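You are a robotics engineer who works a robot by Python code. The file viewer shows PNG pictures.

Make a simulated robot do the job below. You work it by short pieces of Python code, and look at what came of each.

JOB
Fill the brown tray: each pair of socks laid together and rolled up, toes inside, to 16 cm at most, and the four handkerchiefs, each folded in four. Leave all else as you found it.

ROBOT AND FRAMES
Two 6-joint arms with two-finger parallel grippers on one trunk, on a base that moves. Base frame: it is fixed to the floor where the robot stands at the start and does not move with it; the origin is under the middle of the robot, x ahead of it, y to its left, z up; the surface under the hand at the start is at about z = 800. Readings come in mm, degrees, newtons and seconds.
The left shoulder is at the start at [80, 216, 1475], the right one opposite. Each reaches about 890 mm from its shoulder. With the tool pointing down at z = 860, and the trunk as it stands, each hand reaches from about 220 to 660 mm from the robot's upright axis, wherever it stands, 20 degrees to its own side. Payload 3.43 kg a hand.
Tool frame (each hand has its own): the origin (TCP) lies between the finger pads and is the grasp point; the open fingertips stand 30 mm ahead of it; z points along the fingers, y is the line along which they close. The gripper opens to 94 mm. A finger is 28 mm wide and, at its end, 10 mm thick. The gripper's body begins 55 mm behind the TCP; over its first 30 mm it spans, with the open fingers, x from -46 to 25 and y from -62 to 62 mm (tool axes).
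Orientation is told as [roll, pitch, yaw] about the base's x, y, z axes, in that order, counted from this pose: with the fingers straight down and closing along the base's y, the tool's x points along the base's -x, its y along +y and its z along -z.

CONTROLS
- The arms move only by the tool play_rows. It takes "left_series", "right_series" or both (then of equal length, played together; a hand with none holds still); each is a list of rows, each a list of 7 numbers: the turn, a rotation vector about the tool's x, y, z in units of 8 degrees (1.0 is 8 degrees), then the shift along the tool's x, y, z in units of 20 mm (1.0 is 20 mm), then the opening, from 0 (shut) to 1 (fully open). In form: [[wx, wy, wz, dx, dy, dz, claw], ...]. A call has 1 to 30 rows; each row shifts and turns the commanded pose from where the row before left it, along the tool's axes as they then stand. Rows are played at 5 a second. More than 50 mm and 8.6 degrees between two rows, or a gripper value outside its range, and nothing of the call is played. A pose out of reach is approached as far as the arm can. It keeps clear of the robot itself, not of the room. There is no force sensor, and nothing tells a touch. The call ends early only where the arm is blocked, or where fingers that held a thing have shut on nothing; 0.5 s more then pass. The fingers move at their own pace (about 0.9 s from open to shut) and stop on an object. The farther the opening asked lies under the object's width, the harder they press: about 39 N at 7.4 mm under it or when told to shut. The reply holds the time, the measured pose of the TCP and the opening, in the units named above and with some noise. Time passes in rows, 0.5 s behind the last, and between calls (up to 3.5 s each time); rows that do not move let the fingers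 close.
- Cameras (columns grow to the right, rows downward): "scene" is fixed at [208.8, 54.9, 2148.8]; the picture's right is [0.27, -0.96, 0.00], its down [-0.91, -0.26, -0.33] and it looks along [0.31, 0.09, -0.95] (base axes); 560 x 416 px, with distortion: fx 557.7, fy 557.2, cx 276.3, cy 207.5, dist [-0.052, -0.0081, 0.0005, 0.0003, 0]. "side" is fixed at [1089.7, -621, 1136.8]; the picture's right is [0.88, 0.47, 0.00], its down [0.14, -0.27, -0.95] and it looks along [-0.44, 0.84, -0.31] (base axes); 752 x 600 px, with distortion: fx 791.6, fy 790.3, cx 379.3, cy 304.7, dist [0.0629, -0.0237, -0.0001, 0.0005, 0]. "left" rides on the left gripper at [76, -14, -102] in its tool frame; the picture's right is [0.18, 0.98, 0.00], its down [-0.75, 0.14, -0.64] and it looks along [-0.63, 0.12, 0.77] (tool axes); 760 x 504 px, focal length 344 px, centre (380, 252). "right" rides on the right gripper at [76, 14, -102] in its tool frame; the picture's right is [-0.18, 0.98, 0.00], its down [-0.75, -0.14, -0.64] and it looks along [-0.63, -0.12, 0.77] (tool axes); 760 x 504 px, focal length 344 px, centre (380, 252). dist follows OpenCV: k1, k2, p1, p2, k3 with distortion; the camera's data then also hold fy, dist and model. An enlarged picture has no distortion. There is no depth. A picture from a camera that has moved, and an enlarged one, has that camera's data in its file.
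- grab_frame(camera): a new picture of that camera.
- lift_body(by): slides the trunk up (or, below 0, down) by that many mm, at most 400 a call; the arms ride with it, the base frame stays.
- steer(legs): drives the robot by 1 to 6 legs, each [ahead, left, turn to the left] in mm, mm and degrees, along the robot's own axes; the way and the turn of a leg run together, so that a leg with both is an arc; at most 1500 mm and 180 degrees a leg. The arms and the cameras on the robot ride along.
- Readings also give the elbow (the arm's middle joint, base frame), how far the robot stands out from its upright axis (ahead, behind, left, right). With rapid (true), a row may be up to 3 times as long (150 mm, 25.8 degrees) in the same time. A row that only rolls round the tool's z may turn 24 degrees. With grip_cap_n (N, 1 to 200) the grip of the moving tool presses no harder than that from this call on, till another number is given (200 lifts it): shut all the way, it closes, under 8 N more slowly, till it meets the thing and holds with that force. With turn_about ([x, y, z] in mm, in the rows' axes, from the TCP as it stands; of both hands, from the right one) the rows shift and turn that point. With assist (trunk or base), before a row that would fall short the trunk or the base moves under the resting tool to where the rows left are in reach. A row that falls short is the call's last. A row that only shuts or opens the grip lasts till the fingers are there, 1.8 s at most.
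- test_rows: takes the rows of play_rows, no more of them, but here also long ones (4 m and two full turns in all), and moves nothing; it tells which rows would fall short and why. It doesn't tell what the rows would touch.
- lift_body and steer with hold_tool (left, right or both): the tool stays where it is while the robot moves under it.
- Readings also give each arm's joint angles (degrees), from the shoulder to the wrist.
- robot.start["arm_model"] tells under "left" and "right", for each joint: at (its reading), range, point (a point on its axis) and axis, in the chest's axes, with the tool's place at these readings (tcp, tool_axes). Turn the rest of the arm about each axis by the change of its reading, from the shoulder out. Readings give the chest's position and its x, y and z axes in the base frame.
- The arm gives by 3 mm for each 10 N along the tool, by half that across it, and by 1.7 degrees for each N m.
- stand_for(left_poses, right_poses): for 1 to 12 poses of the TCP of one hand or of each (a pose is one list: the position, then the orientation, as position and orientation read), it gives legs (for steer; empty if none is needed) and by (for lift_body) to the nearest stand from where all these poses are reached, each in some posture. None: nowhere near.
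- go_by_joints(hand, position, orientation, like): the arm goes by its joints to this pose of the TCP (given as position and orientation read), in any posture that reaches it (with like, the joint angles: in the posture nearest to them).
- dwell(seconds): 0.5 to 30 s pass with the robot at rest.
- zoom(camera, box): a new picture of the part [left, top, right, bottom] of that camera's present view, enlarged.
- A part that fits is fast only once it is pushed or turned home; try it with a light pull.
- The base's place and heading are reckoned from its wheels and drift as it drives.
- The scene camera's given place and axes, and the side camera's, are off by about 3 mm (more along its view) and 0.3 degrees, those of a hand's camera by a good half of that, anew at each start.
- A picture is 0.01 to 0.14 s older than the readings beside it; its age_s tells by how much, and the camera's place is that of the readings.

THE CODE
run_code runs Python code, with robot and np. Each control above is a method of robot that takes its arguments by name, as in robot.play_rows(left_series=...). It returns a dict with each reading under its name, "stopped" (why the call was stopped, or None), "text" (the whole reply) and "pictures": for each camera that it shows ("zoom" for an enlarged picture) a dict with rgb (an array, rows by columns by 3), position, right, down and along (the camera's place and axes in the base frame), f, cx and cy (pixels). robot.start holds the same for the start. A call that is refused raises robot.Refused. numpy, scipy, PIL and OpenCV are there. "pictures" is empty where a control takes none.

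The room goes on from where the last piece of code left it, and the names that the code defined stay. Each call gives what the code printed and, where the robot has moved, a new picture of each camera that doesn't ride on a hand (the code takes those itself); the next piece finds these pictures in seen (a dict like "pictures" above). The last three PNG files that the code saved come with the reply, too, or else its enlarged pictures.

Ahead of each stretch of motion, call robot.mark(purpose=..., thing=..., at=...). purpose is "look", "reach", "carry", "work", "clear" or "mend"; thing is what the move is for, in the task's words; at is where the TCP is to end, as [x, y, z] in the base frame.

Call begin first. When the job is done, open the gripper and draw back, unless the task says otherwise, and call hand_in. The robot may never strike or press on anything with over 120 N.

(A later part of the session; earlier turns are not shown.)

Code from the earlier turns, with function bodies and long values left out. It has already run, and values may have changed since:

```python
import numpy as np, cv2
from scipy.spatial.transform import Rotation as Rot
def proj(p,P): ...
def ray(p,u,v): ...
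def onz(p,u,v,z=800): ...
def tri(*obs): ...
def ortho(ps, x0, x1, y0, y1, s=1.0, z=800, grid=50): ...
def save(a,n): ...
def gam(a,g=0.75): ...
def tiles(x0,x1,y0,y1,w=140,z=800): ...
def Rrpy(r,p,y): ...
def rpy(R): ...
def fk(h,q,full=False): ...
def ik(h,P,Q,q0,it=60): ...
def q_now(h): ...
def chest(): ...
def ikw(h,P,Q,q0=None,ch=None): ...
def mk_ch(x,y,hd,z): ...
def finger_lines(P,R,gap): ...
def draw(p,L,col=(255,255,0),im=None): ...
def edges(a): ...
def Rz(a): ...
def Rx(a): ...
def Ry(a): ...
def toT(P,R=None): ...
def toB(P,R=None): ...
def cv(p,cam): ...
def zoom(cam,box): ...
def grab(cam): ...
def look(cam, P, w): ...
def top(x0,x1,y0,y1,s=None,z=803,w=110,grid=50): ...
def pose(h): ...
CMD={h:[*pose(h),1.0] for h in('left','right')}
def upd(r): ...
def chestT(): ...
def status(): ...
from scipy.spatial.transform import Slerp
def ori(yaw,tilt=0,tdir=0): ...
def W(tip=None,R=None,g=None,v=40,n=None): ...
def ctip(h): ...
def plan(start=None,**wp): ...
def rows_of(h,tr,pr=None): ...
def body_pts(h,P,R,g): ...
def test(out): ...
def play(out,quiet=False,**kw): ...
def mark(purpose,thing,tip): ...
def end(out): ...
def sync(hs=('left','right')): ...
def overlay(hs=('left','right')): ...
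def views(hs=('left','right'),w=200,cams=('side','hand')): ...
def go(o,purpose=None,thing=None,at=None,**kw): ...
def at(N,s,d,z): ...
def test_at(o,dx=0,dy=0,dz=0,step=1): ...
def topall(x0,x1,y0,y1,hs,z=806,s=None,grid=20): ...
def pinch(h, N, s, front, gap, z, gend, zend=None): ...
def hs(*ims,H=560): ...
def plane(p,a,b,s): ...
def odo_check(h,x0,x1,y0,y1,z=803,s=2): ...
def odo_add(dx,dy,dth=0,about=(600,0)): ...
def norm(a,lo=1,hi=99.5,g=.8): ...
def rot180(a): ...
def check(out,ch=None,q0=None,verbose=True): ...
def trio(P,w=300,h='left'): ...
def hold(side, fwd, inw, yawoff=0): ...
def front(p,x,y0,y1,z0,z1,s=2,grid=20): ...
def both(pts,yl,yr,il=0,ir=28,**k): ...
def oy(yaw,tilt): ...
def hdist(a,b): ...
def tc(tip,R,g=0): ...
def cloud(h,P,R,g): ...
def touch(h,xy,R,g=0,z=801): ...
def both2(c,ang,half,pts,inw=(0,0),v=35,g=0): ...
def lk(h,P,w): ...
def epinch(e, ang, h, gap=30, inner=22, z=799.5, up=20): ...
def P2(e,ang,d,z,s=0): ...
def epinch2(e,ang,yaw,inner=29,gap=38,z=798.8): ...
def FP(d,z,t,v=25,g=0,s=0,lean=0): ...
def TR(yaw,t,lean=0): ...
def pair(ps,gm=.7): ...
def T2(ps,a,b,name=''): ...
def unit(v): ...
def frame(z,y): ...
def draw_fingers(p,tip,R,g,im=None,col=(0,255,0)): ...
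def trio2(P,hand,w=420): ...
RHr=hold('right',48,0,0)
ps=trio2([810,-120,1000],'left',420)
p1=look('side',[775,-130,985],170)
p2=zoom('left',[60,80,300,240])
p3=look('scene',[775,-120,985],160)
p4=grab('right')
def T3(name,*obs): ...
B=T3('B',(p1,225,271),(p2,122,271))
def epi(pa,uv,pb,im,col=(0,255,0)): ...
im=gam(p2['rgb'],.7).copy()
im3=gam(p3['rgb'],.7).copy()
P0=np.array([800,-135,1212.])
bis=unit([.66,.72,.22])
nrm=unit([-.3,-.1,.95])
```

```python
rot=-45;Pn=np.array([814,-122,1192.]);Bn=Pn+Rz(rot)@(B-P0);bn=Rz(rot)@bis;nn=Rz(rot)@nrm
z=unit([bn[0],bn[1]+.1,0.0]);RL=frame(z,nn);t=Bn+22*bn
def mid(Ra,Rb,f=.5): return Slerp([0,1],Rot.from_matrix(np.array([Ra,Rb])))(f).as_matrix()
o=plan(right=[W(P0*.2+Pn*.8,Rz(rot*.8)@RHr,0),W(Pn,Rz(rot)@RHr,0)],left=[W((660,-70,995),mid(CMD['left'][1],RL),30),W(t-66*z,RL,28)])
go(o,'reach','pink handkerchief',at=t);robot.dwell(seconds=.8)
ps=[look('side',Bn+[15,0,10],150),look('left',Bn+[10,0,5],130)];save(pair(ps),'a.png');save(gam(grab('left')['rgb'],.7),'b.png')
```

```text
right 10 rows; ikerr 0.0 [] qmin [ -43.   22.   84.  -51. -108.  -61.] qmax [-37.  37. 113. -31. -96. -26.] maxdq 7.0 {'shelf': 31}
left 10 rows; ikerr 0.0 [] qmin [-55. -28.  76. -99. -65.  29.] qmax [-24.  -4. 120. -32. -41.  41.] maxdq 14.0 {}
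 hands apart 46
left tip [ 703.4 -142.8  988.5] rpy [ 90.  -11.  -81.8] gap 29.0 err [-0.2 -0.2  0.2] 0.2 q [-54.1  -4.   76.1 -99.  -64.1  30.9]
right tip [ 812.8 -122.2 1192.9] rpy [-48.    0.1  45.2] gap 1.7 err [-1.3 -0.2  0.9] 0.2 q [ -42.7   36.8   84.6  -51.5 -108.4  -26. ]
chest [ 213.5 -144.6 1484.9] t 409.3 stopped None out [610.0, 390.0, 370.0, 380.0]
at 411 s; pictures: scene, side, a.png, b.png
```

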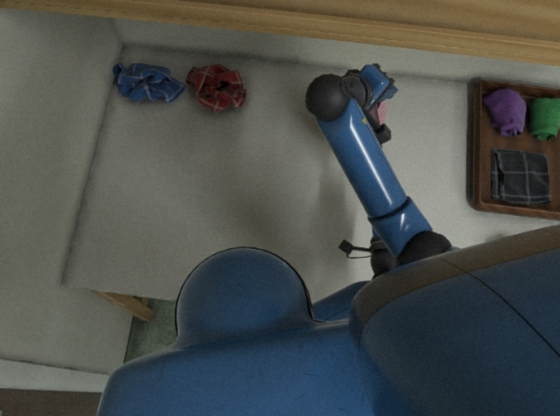

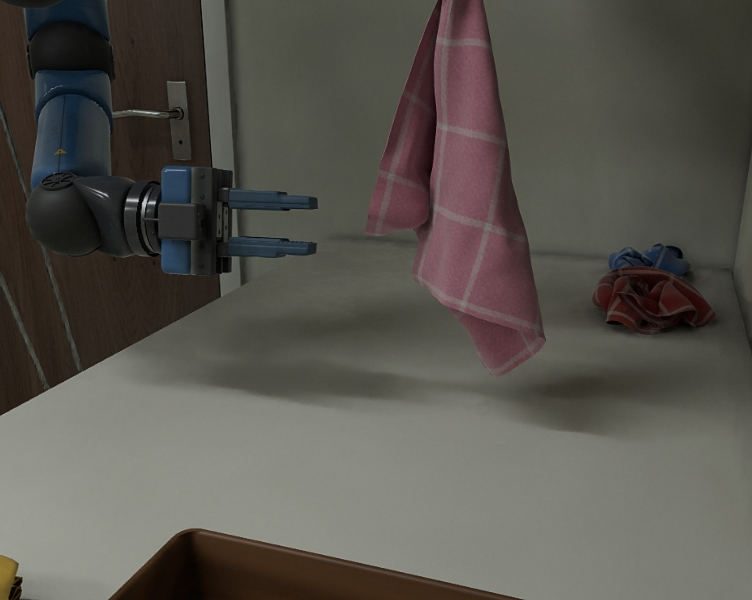

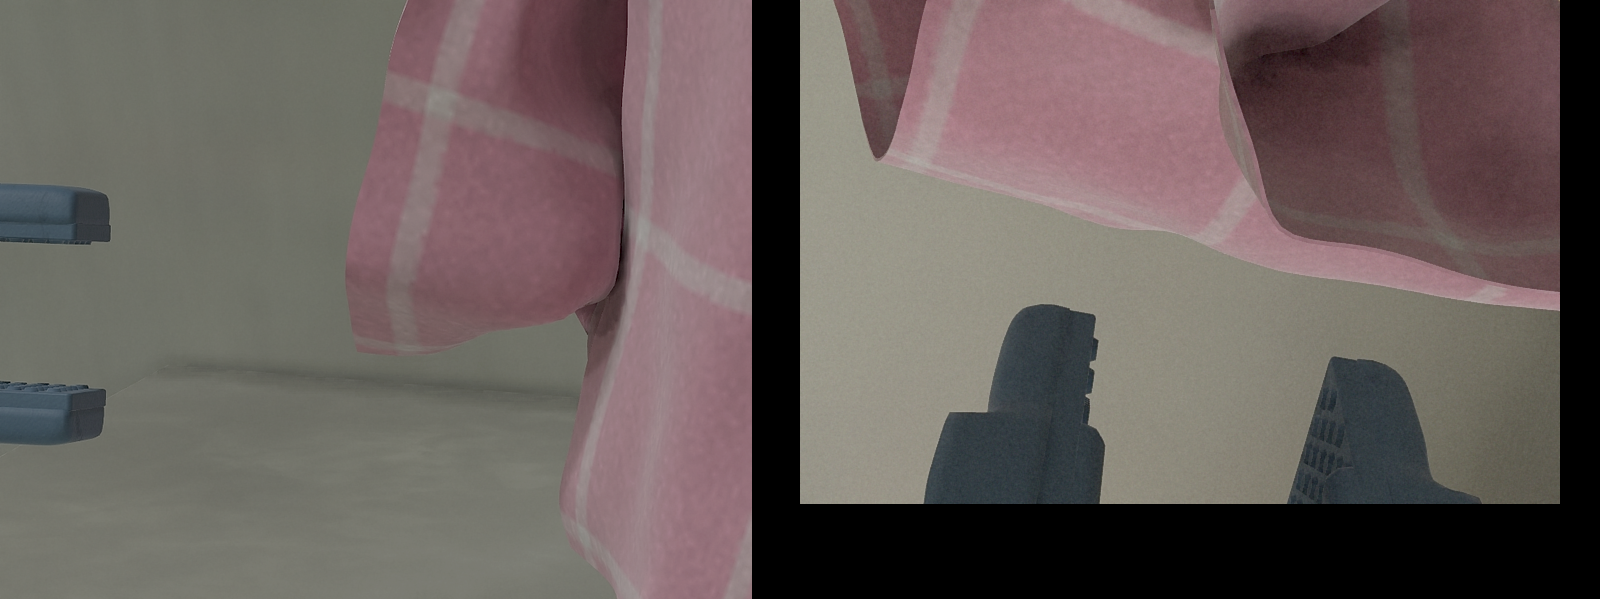

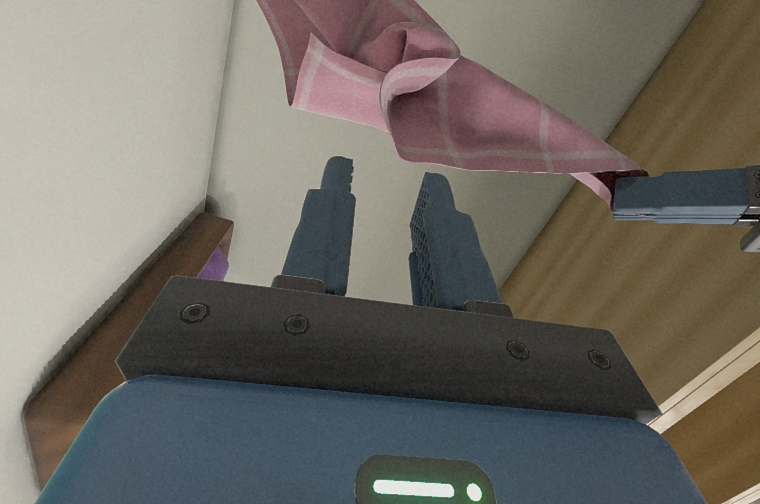

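```python
p1=look('side',[770,-110,995],170);p2=zoom('left',[270,0,530,172]);p3=look('scene',[770,-110,990],160);p4=grab('right')
save(pair([p1,p2]),'a.png');save(pair([p3,p4]),'b.png')
```

```text
at 412 s; pictures: a.png, b.png
```

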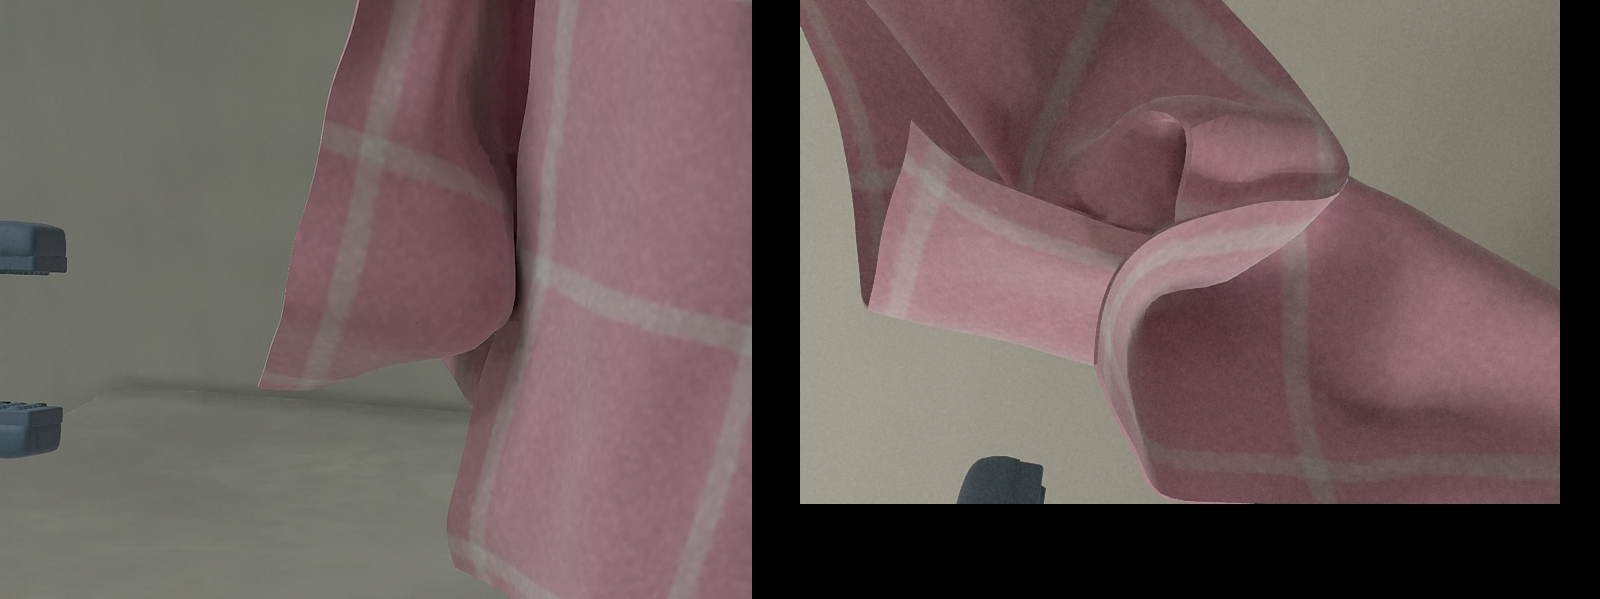

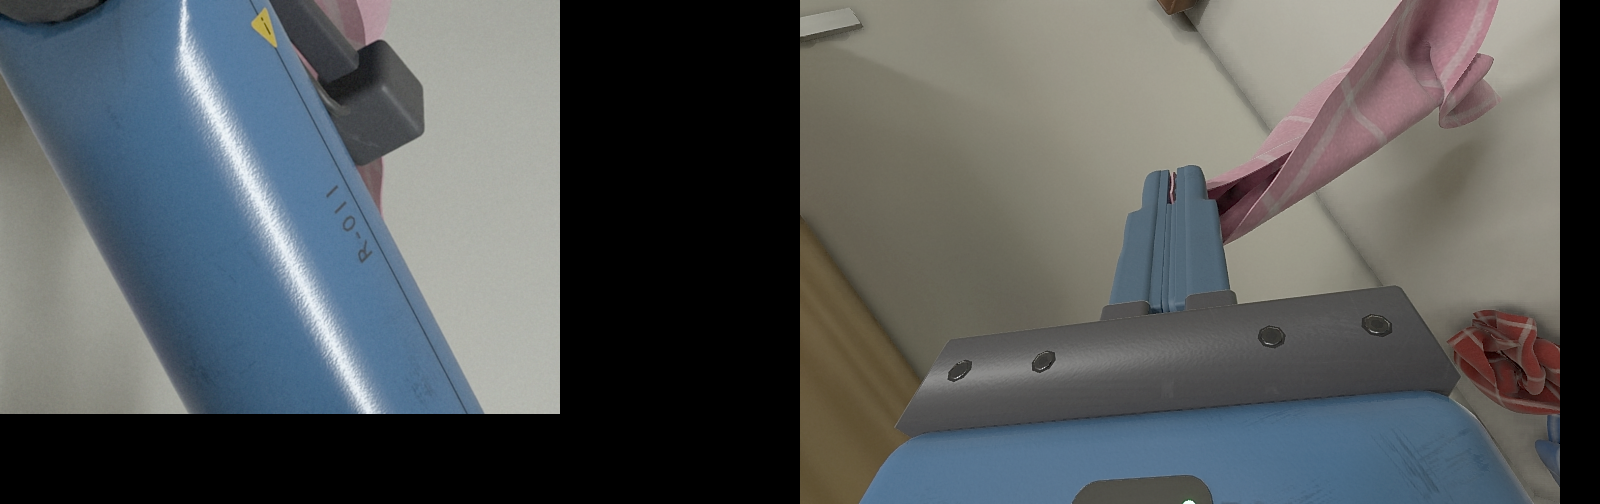

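```python
B=T3('B',(p1,259,387),(p2,297,365));K=T3('e1 kink',(p1,283,300),(p2,362,495));X=T3('cross',(p1,312,384),(p2,312,360))
print(RL.T@(B-(CMD['left'][0]+30*z)))
robot.dwell(seconds=1)
q1=look('side',[770,-110,995],170);q2=zoom('left',[270,0,530,172])
im=gam(q1['rgb'],.7).copy()
for uv,c in (((297,365),(0,255,0)),((362,495),(255,255,0)),((330,265),(0,255,255)),((550,178),(255,0,0))): epi(p2,uv,p1,im,c)
save(np.hstack([im[:504],gam(q2['rgb'],.7)]),'a.png')
```

```text
B [ 747.4 -125.8  978.7] [1.6 1.6]
e1 kink [ 760.8 -147.1 1002.5] [0.6 0.6]
cross [ 760.3 -126.5  981.5] [2.5 2.5]
[11.84 -7.47 45.77]
at 413 s; pictures: scene, side, a.png
```

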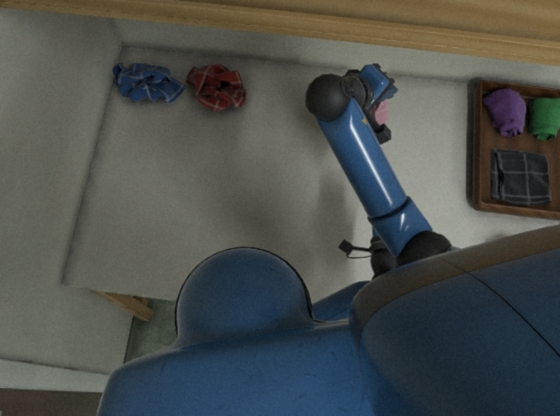

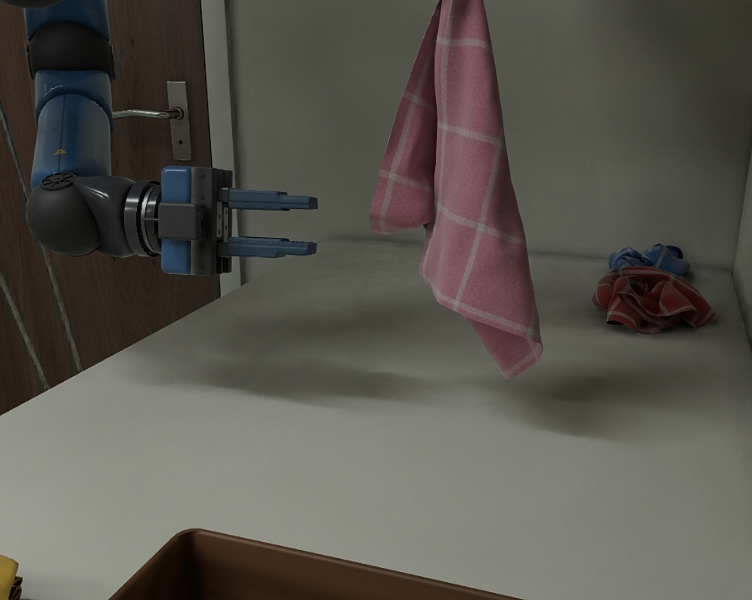

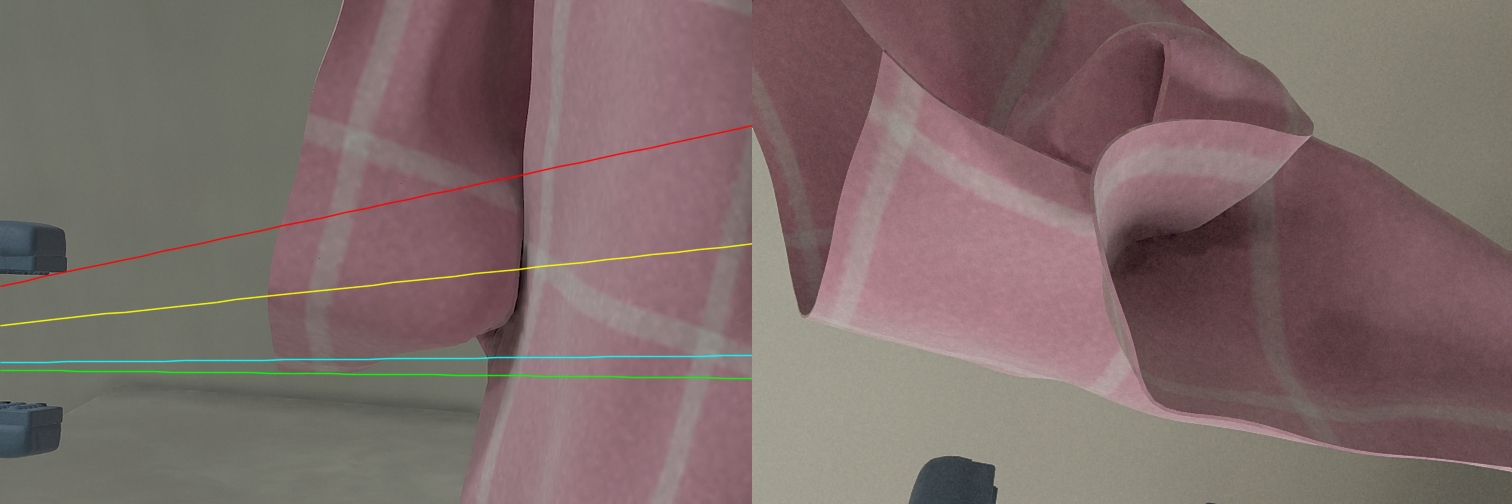

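```python
robot.dwell(seconds=4)
ims=[]
for i in range(3):
    q1=look('side',[770,-110,995],130);q2=zoom('left',[310,20,500,146]);ims.append((q1,q2))
    if i<2: robot.dwell(seconds=.5)
save(pair(ims[2]),'a.png');save(hs(*[gam(q[1]['rgb'],.7) for q in ims],H=400),'b.png')
```

```text
at 419 s; pictures: scene, side, a.png, b.png
```

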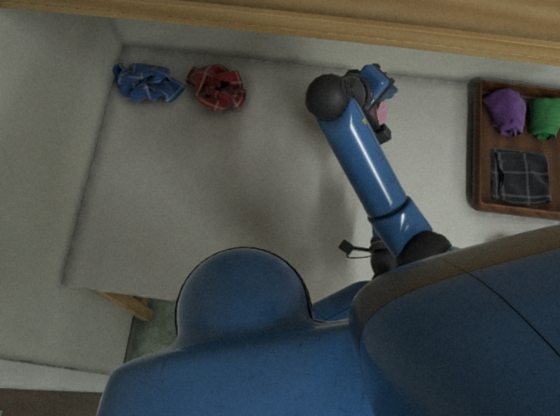

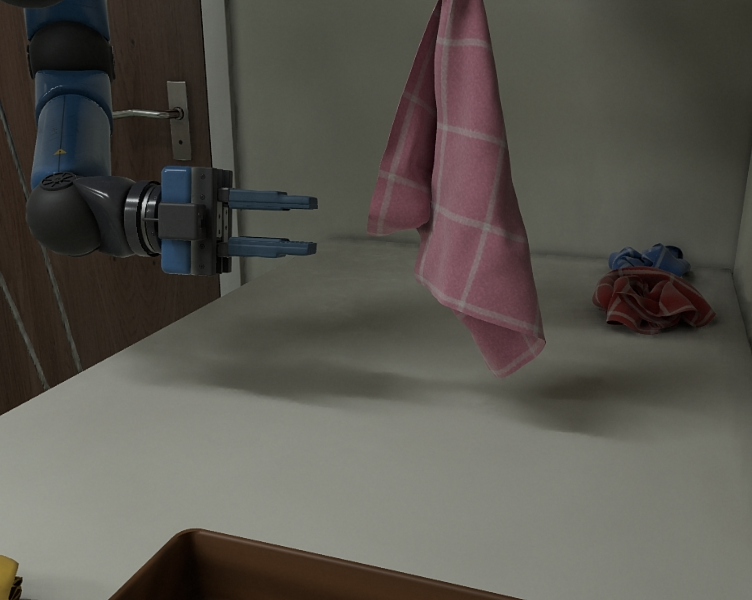

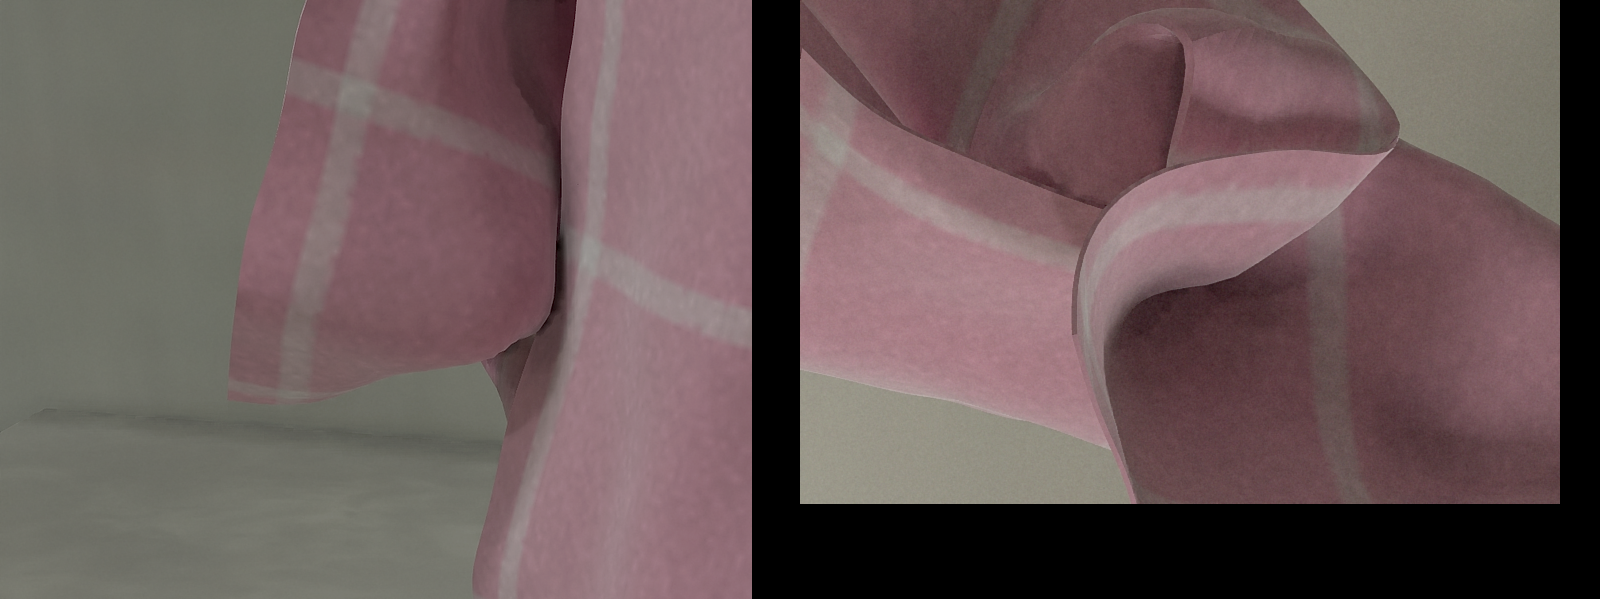

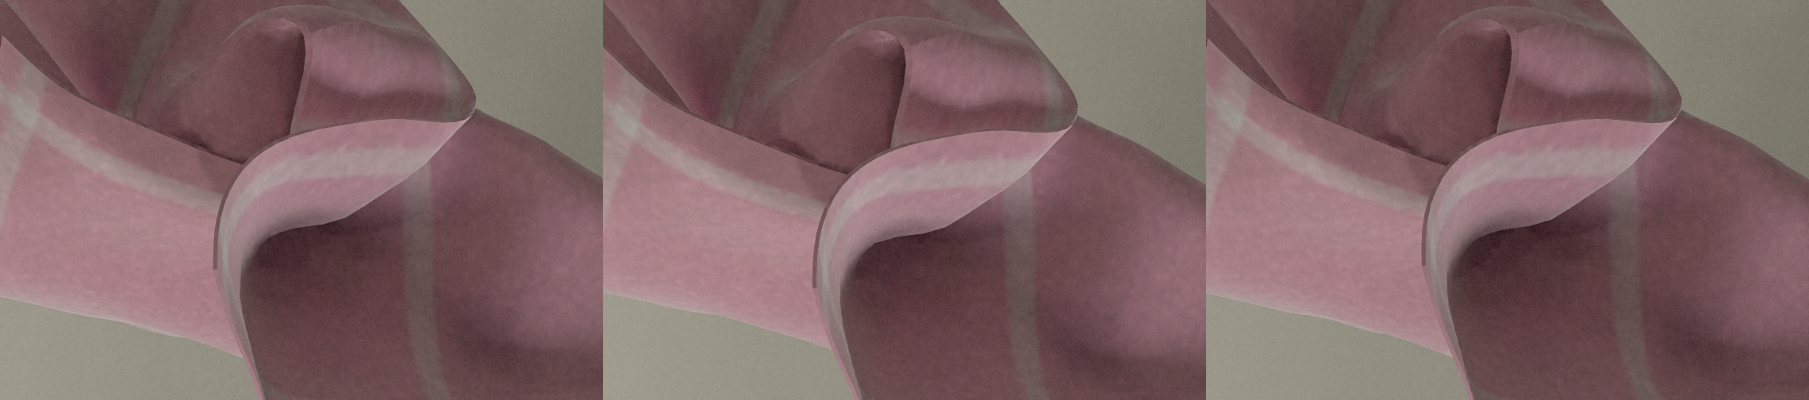

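```python
q1,q2=ims[2]
B=T3('B',(q1,229,400),(q2,275,335));X=T3('cross',(q1,297,398),(q2,290,330))
z=unit([1,.14,0.04]);RL=frame(z,[-.05,.08,1]);t=B+23*unit([1,.14,.1])+[0,-1,1]
o=plan(left=[W(t-30*z+[0,0,-2],RL,26,v=20),W(t,RL,26,v=14),W(None,None,0,n=3),W(None,None,0,n=2)])
im=[draw_fingers(p,t,RL,26)[:504] for p in (q1,q2)];save(np.hstack(im),'b.png')
go(o,'reach','pink handkerchief',at=t)
ps=[look('side',t,130),look('left',t,110)];save(pair(ps),'a.png')
```

```text
B [ 743.8 -114.5  978. ] [1.6 1.6]
cross [ 756.6 -115.1  980.2] [2.4 2.4]
left 10 rows; ikerr 0.0 [] qmin [ -50.   -4.   68. -110.  -61.   32.] qmax [ -42.    0.   74. -103.  -54.   34.] maxdq 4.0 {}
left tip [ 767.  -112.9  982.5] rpy [ 92.1  -5.  -82.2] gap 1.7 err [ 0.5 -0.6  1.3] 0.2 q [ -41.6    0.4   68.6 -109.   -54.1   33. ]
right tip [ 812.9 -122.4 1192.7] rpy [-48.    0.1  45.2] gap 1.7 err [-1.1 -0.5  0.7] 0.2 q [ -42.7   36.7   84.6  -51.5 -108.4  -26. ]
chest [ 213.7 -144.8 1484.9] t 421.3 stopped None out [620.0, 390.0, 370.0, 380.0]
at 422 s; pictures: scene, side, b.png, a.png
```

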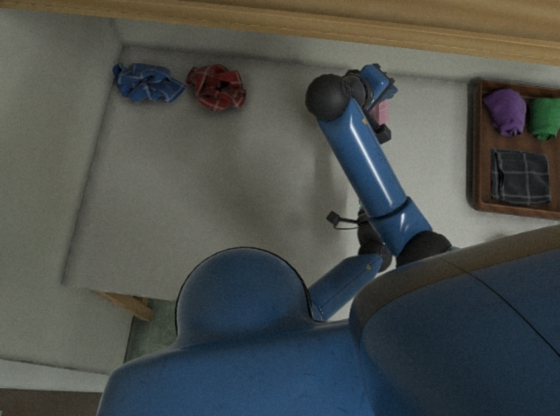

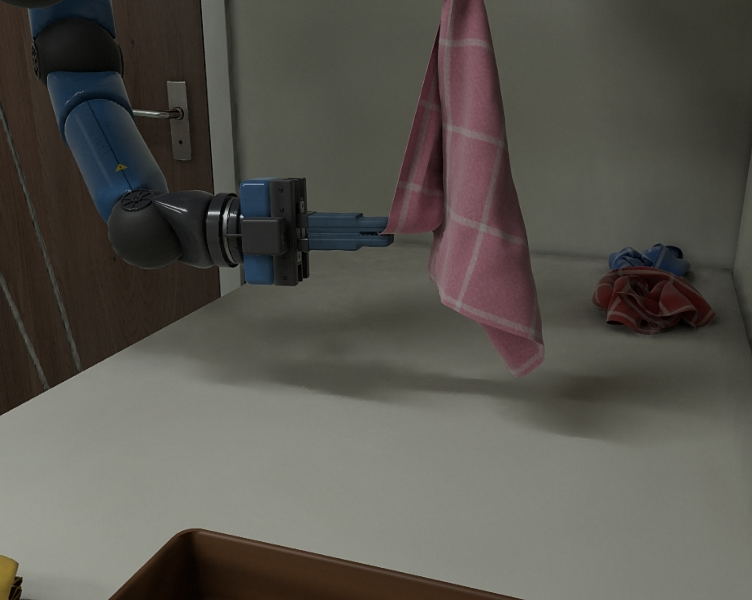

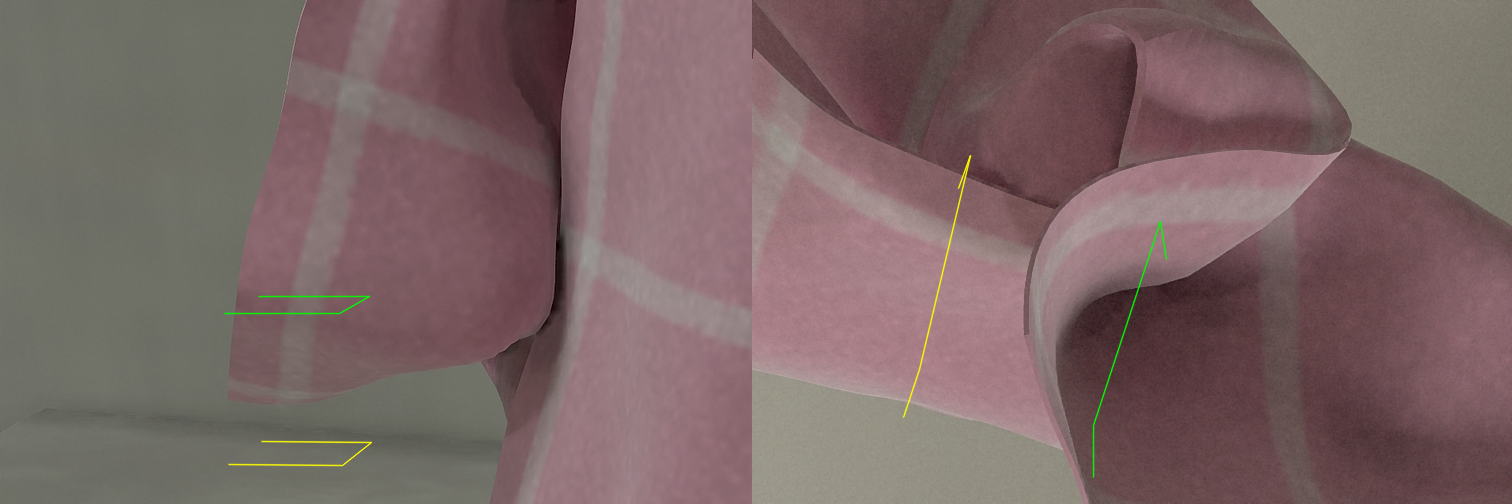

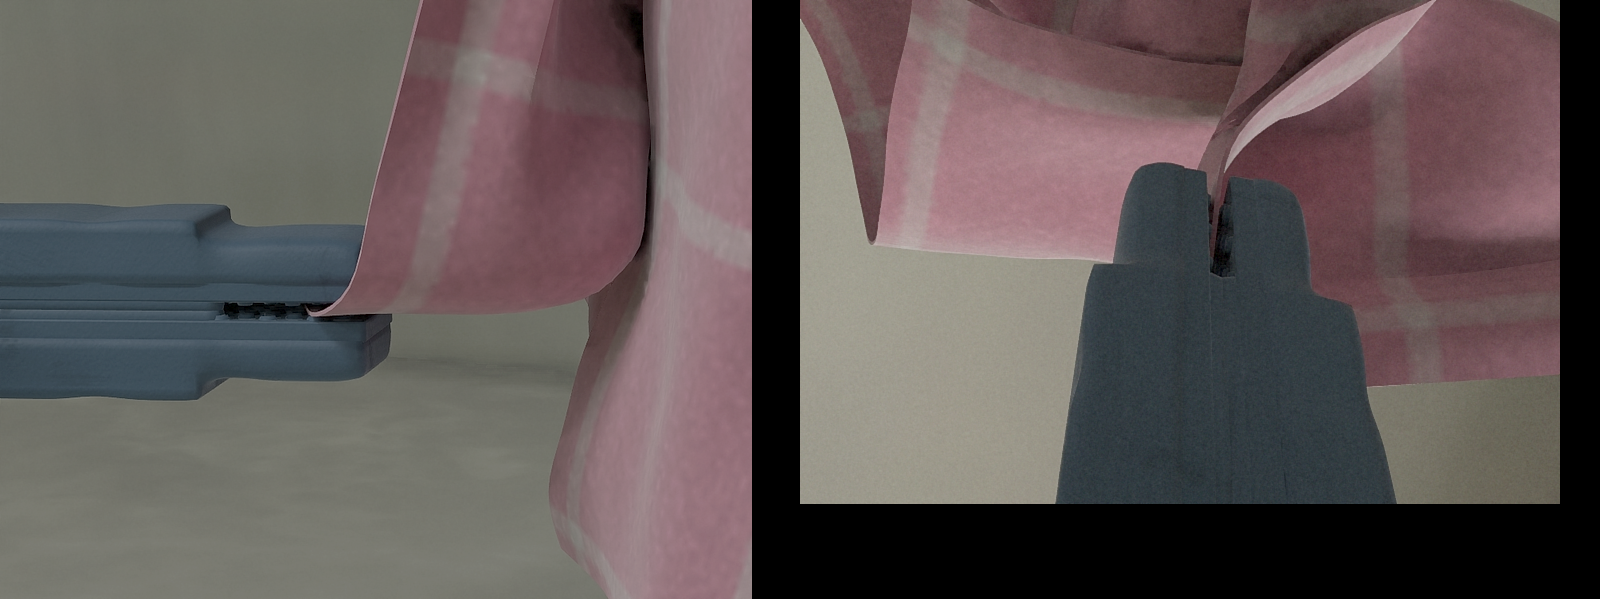

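```python
E=(715,-212)
RLs=hold('left',46,28,9);RRs=hold('right',44,0,9)
tl=P2(E,9,40,1122,129);tr=P2(E,9,40,1116,-129)
o=plan(left=[W((755,-85,1040),mid(CMD['left'][1],RLs,.5),0,v=30),W(tl,RLs,0,v=30)],right=[W((800,-235,1165),mid(CMD['right'][1],RRs,.6),0,v=30),W(tr,RRs,0,v=30)])
print([round(np.linalg.norm((a[0]+30*a[1][:,2])-(b[0]+30*b[1][:,2]))) for a,b in zip(o['left'],o['right'])])
go(o,'work','pink handkerchief')
ps=trio2([765,-205,980],'left',420);save(hs(gam(ps[2]['rgb'],.7),gam(grab('right')['rgb'],.7),H=504),'b.png')
```

```text
[206, 199, 197, 200, 207, 219, 236, 258]
left 8 rows; ikerr 0.0 [] qmin [ -39.  -14.   80. -101.  -73.  -78.] qmax [-13.  -5. 130.  12. -32.  23.] maxdq 24.0 {}
right 8 rows; ikerr 0.0 [] qmin [ -40.    1.   95.  -48. -105.  -97.] qmax [ -1.  31. 126.   6. -83. -35.] maxdq 10.0 {'shelf': 47}
 hands apart 72
left tip [ 734.6  -78.5 1123. ] rpy [  49.9  -19.1 -102.1] gap 1.7 err [ 0.2 -0.1  0.9] 0.3 q [-12.3  -6.4 130.1  12.3 -72.4 -78.5]
right tip [ 774.4 -333.8 1117.8] rpy [-44.1  -0.2  98.9] gap 1.7 err [-0.3 -0.7  1.7] 0.2 q [ -0.7   1.4 125.9   6.1 -83.6 -96.7]
chest [ 213.5 -145.9 1484.9] t 424.3 stopped None out [570.0, 390.0, 370.0, 380.0]
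at 426 s; pictures: scene, side, a.png, b.png
```

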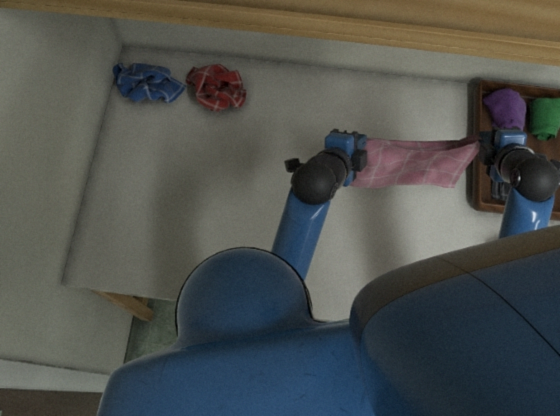

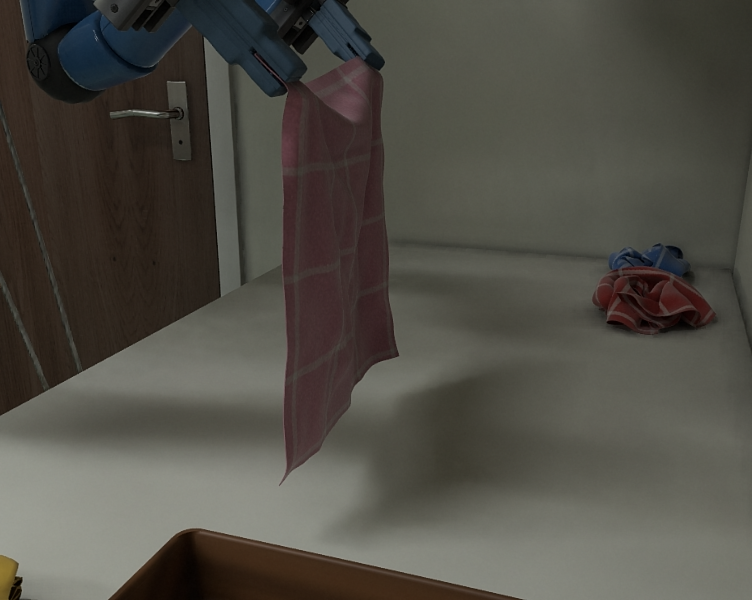

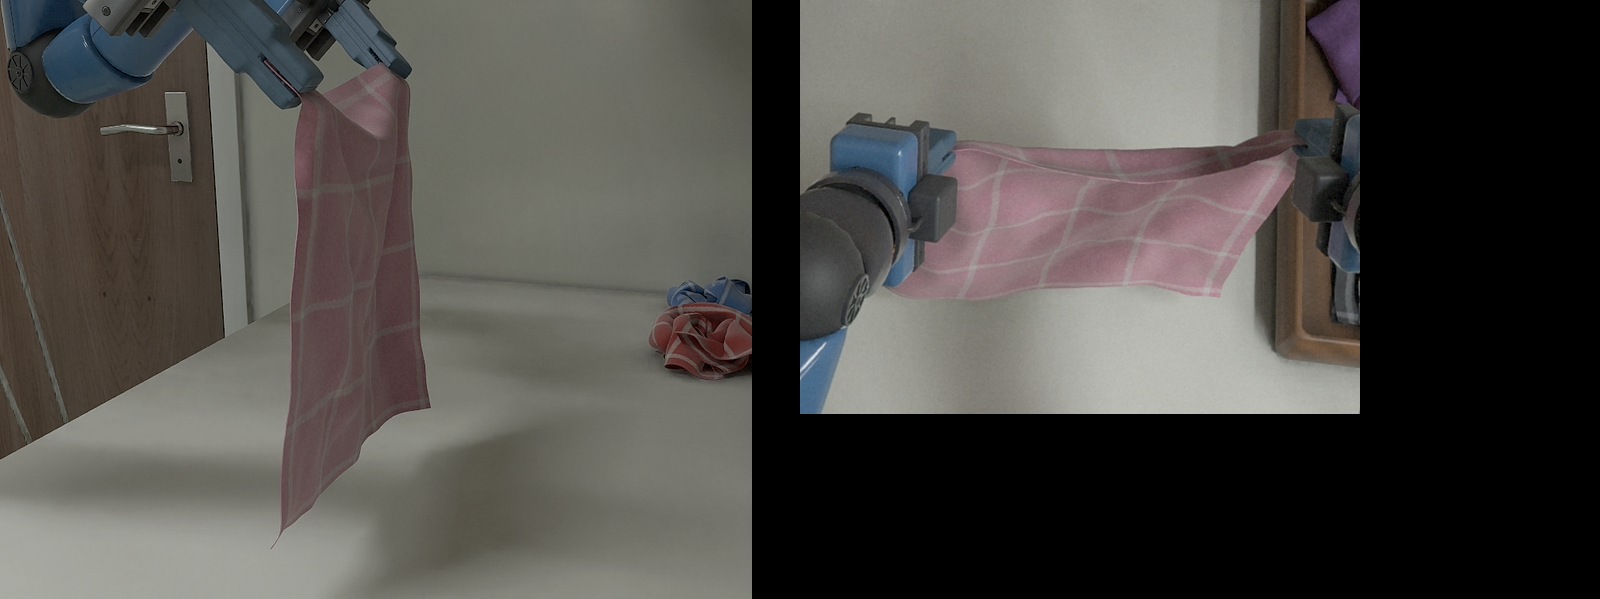

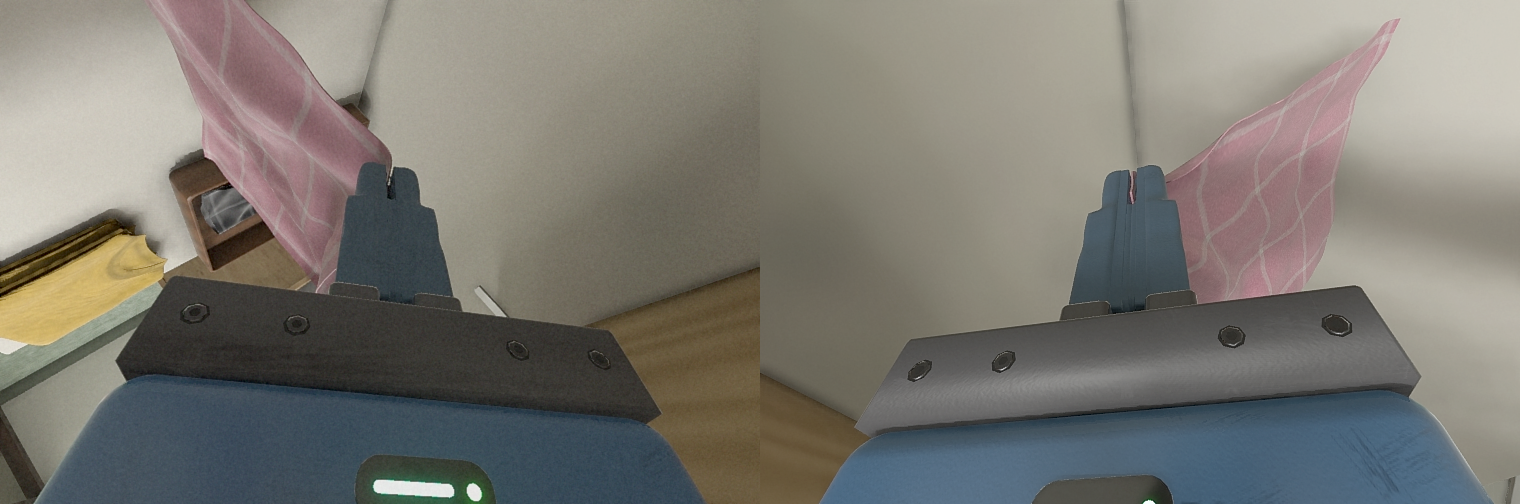

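```python
def lay(E,ang,half,pts,inw,dl=(0,0),g=0):
    # dl: extra (d,z) for the left hand
    o={'left':[],'right':[]}
    for p in pts:
        d,z,t=p[:3];v=p[3] if len(p)>3 else 30
        o['left'].append(W(P2(E,ang,d+dl[0],z+dl[1],half),hold('left',t,inw[0],ang),g,v=v));o['right'].append(W(P2(E,ang,d,z,-half),hold('right',t,inw[1],ang),g,v=v))
    return o
LAY=[(2,1092,45,22),(18,1064,43,18),(62,1026,39,24),(118,982,35,28),(180,932,30,28)]
o=plan(**lay(E,9,132.5,LAY,(28,0),(2,6)));go(o,'work','pink handkerchief')
save(topall(640,920,-410,-10,['left','right'],z=802,s=1.6),'a.png')
p=look('side',[790,-210,850],440);save(gam(p['rgb'],.65),'b.png')
```

```text
left 12 rows; ikerr 0.0 [] qmin [-14. -13.  74.  11. -71. -92.] qmax [ -3.  17. 132.  25. -59. -77.] maxdq 9.0 {}
right 12 rows; ikerr 0.0 [] qmin [ -4.  -7.  64.   3. -81. -99.] qmax [  1.  25. 129.   7. -60. -97.] maxdq 11.0 {}
 hands apart 216
left tip [874.3 -53.2 939.2] rpy [ 33.4 -24.4 -96.3] gap 1.7 err [ 0.3 -0.3  1.1] 0.6 q [ -3.2  17.3  73.6  25.7 -58.6 -92.5]
right tip [ 912.2 -314.3  933.1] rpy [-29.8   0.1  99.2] gap 1.7 err [-1.2  0.4  1.1] 0.3 q [ -3.6  25.3  64.8   3.3 -60.5 -96.9]
chest [ 213.  -144.9 1485. ] t 430.1 stopped None out [710.0, 390.0, 370.0, 380.0]
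at 430 s; pictures: scene, side, a.png, b.png
```

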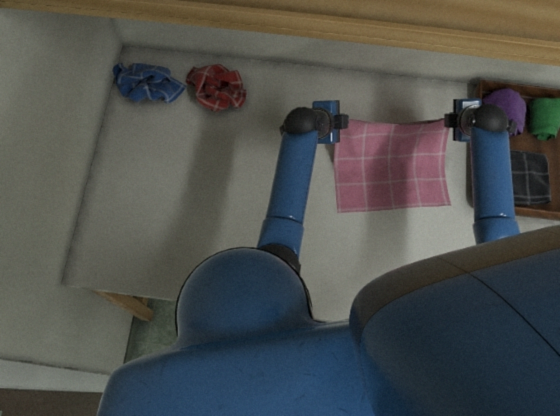

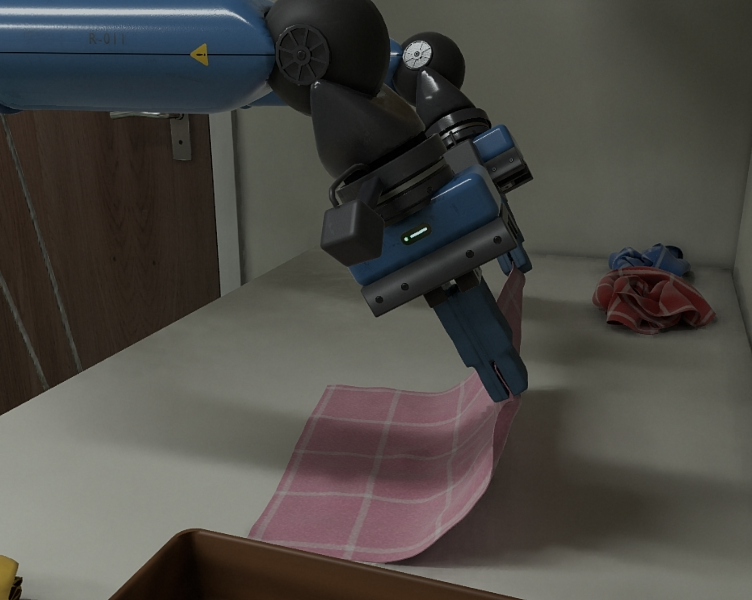

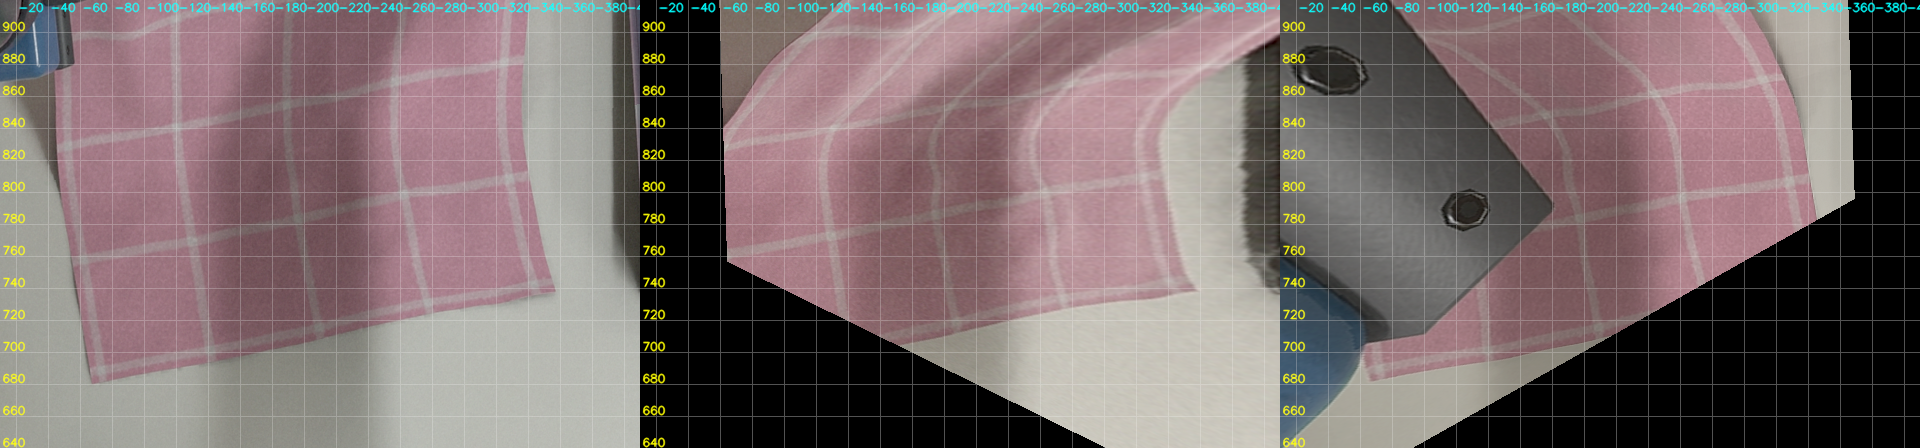

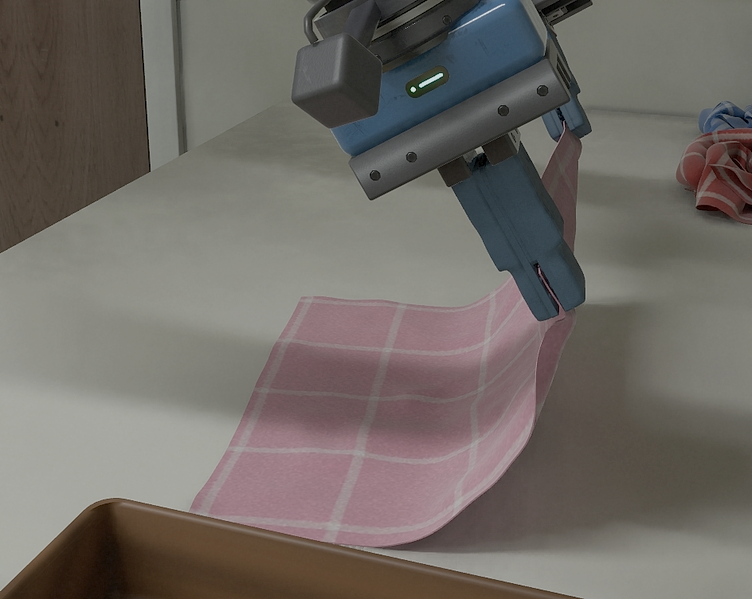

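```python
E2=P2((709.5,-212),11.1,21,0,-1)[:2]
FB=[(120,918,33,28),(72,888,39,26),(32,843,45,22),(1,812,48,14)]
print(touch('left',(700,-80),hold('left',48,26,11))[2],touch('right',(700,-80),hold('right',48,0,11))[2])
o=plan(**lay(E2,11.1,133.5,FB,(26,0),(-7,2)));go(o,'work','pink handkerchief')
p=look('side',[770,-220,815],300);save(hs(gam(p['rgb'],.65),gam(zoom('left',[190,60,570,312])['rgb'],.7),H=500),'a.png')
save(top(660,900,-380,-30,3.2,805,w=80,grid=20),'b.png');save(gam(zoom('right',[190,60,570,312])['rgb'],.7),'c.png')
```

```text
812.5380339724308 808.431448254774
left 11 rows; ikerr 0.0 [] qmin [-18. -10.  76.  13. -57. -89.] qmax [ -5.  12.  88.  23. -13. -83.] maxdq 6.0 {'table': 11, 'fing': 3}
right 11 rows; ikerr 0.0 [] qmin [  -3.   -4.   69.    4.  -60. -123.] qmax [  2.  22.  80.  26. -23. -98.] maxdq 5.0 {'table': 22, 'fing': 4, 'tray': 45}
 hands apart 217
left tip [699.2 -79.5 814.5] rpy [ 51.2 -17.3 -99. ] gap 1.7 err [ 0.5 -0.3  0.4] 0.3 q [-18.2 -10.5  75.7  14.6 -12.4 -84.8]
right tip [ 755.8 -338.8  813.7] rpy [-47.6   0.1 101.1] gap 1.7 err [-1.1  1.   1.8] 0.4 q [   1.8   -4.2   73.1   24.4  -24.1 -121.6]
chest [ 213.5 -144.9 1484.9] t 433.9 stopped None out [550.0, 390.0, 370.0, 380.0]
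at 434 s; pictures: scene, side, a.png, b.png, c.png
```

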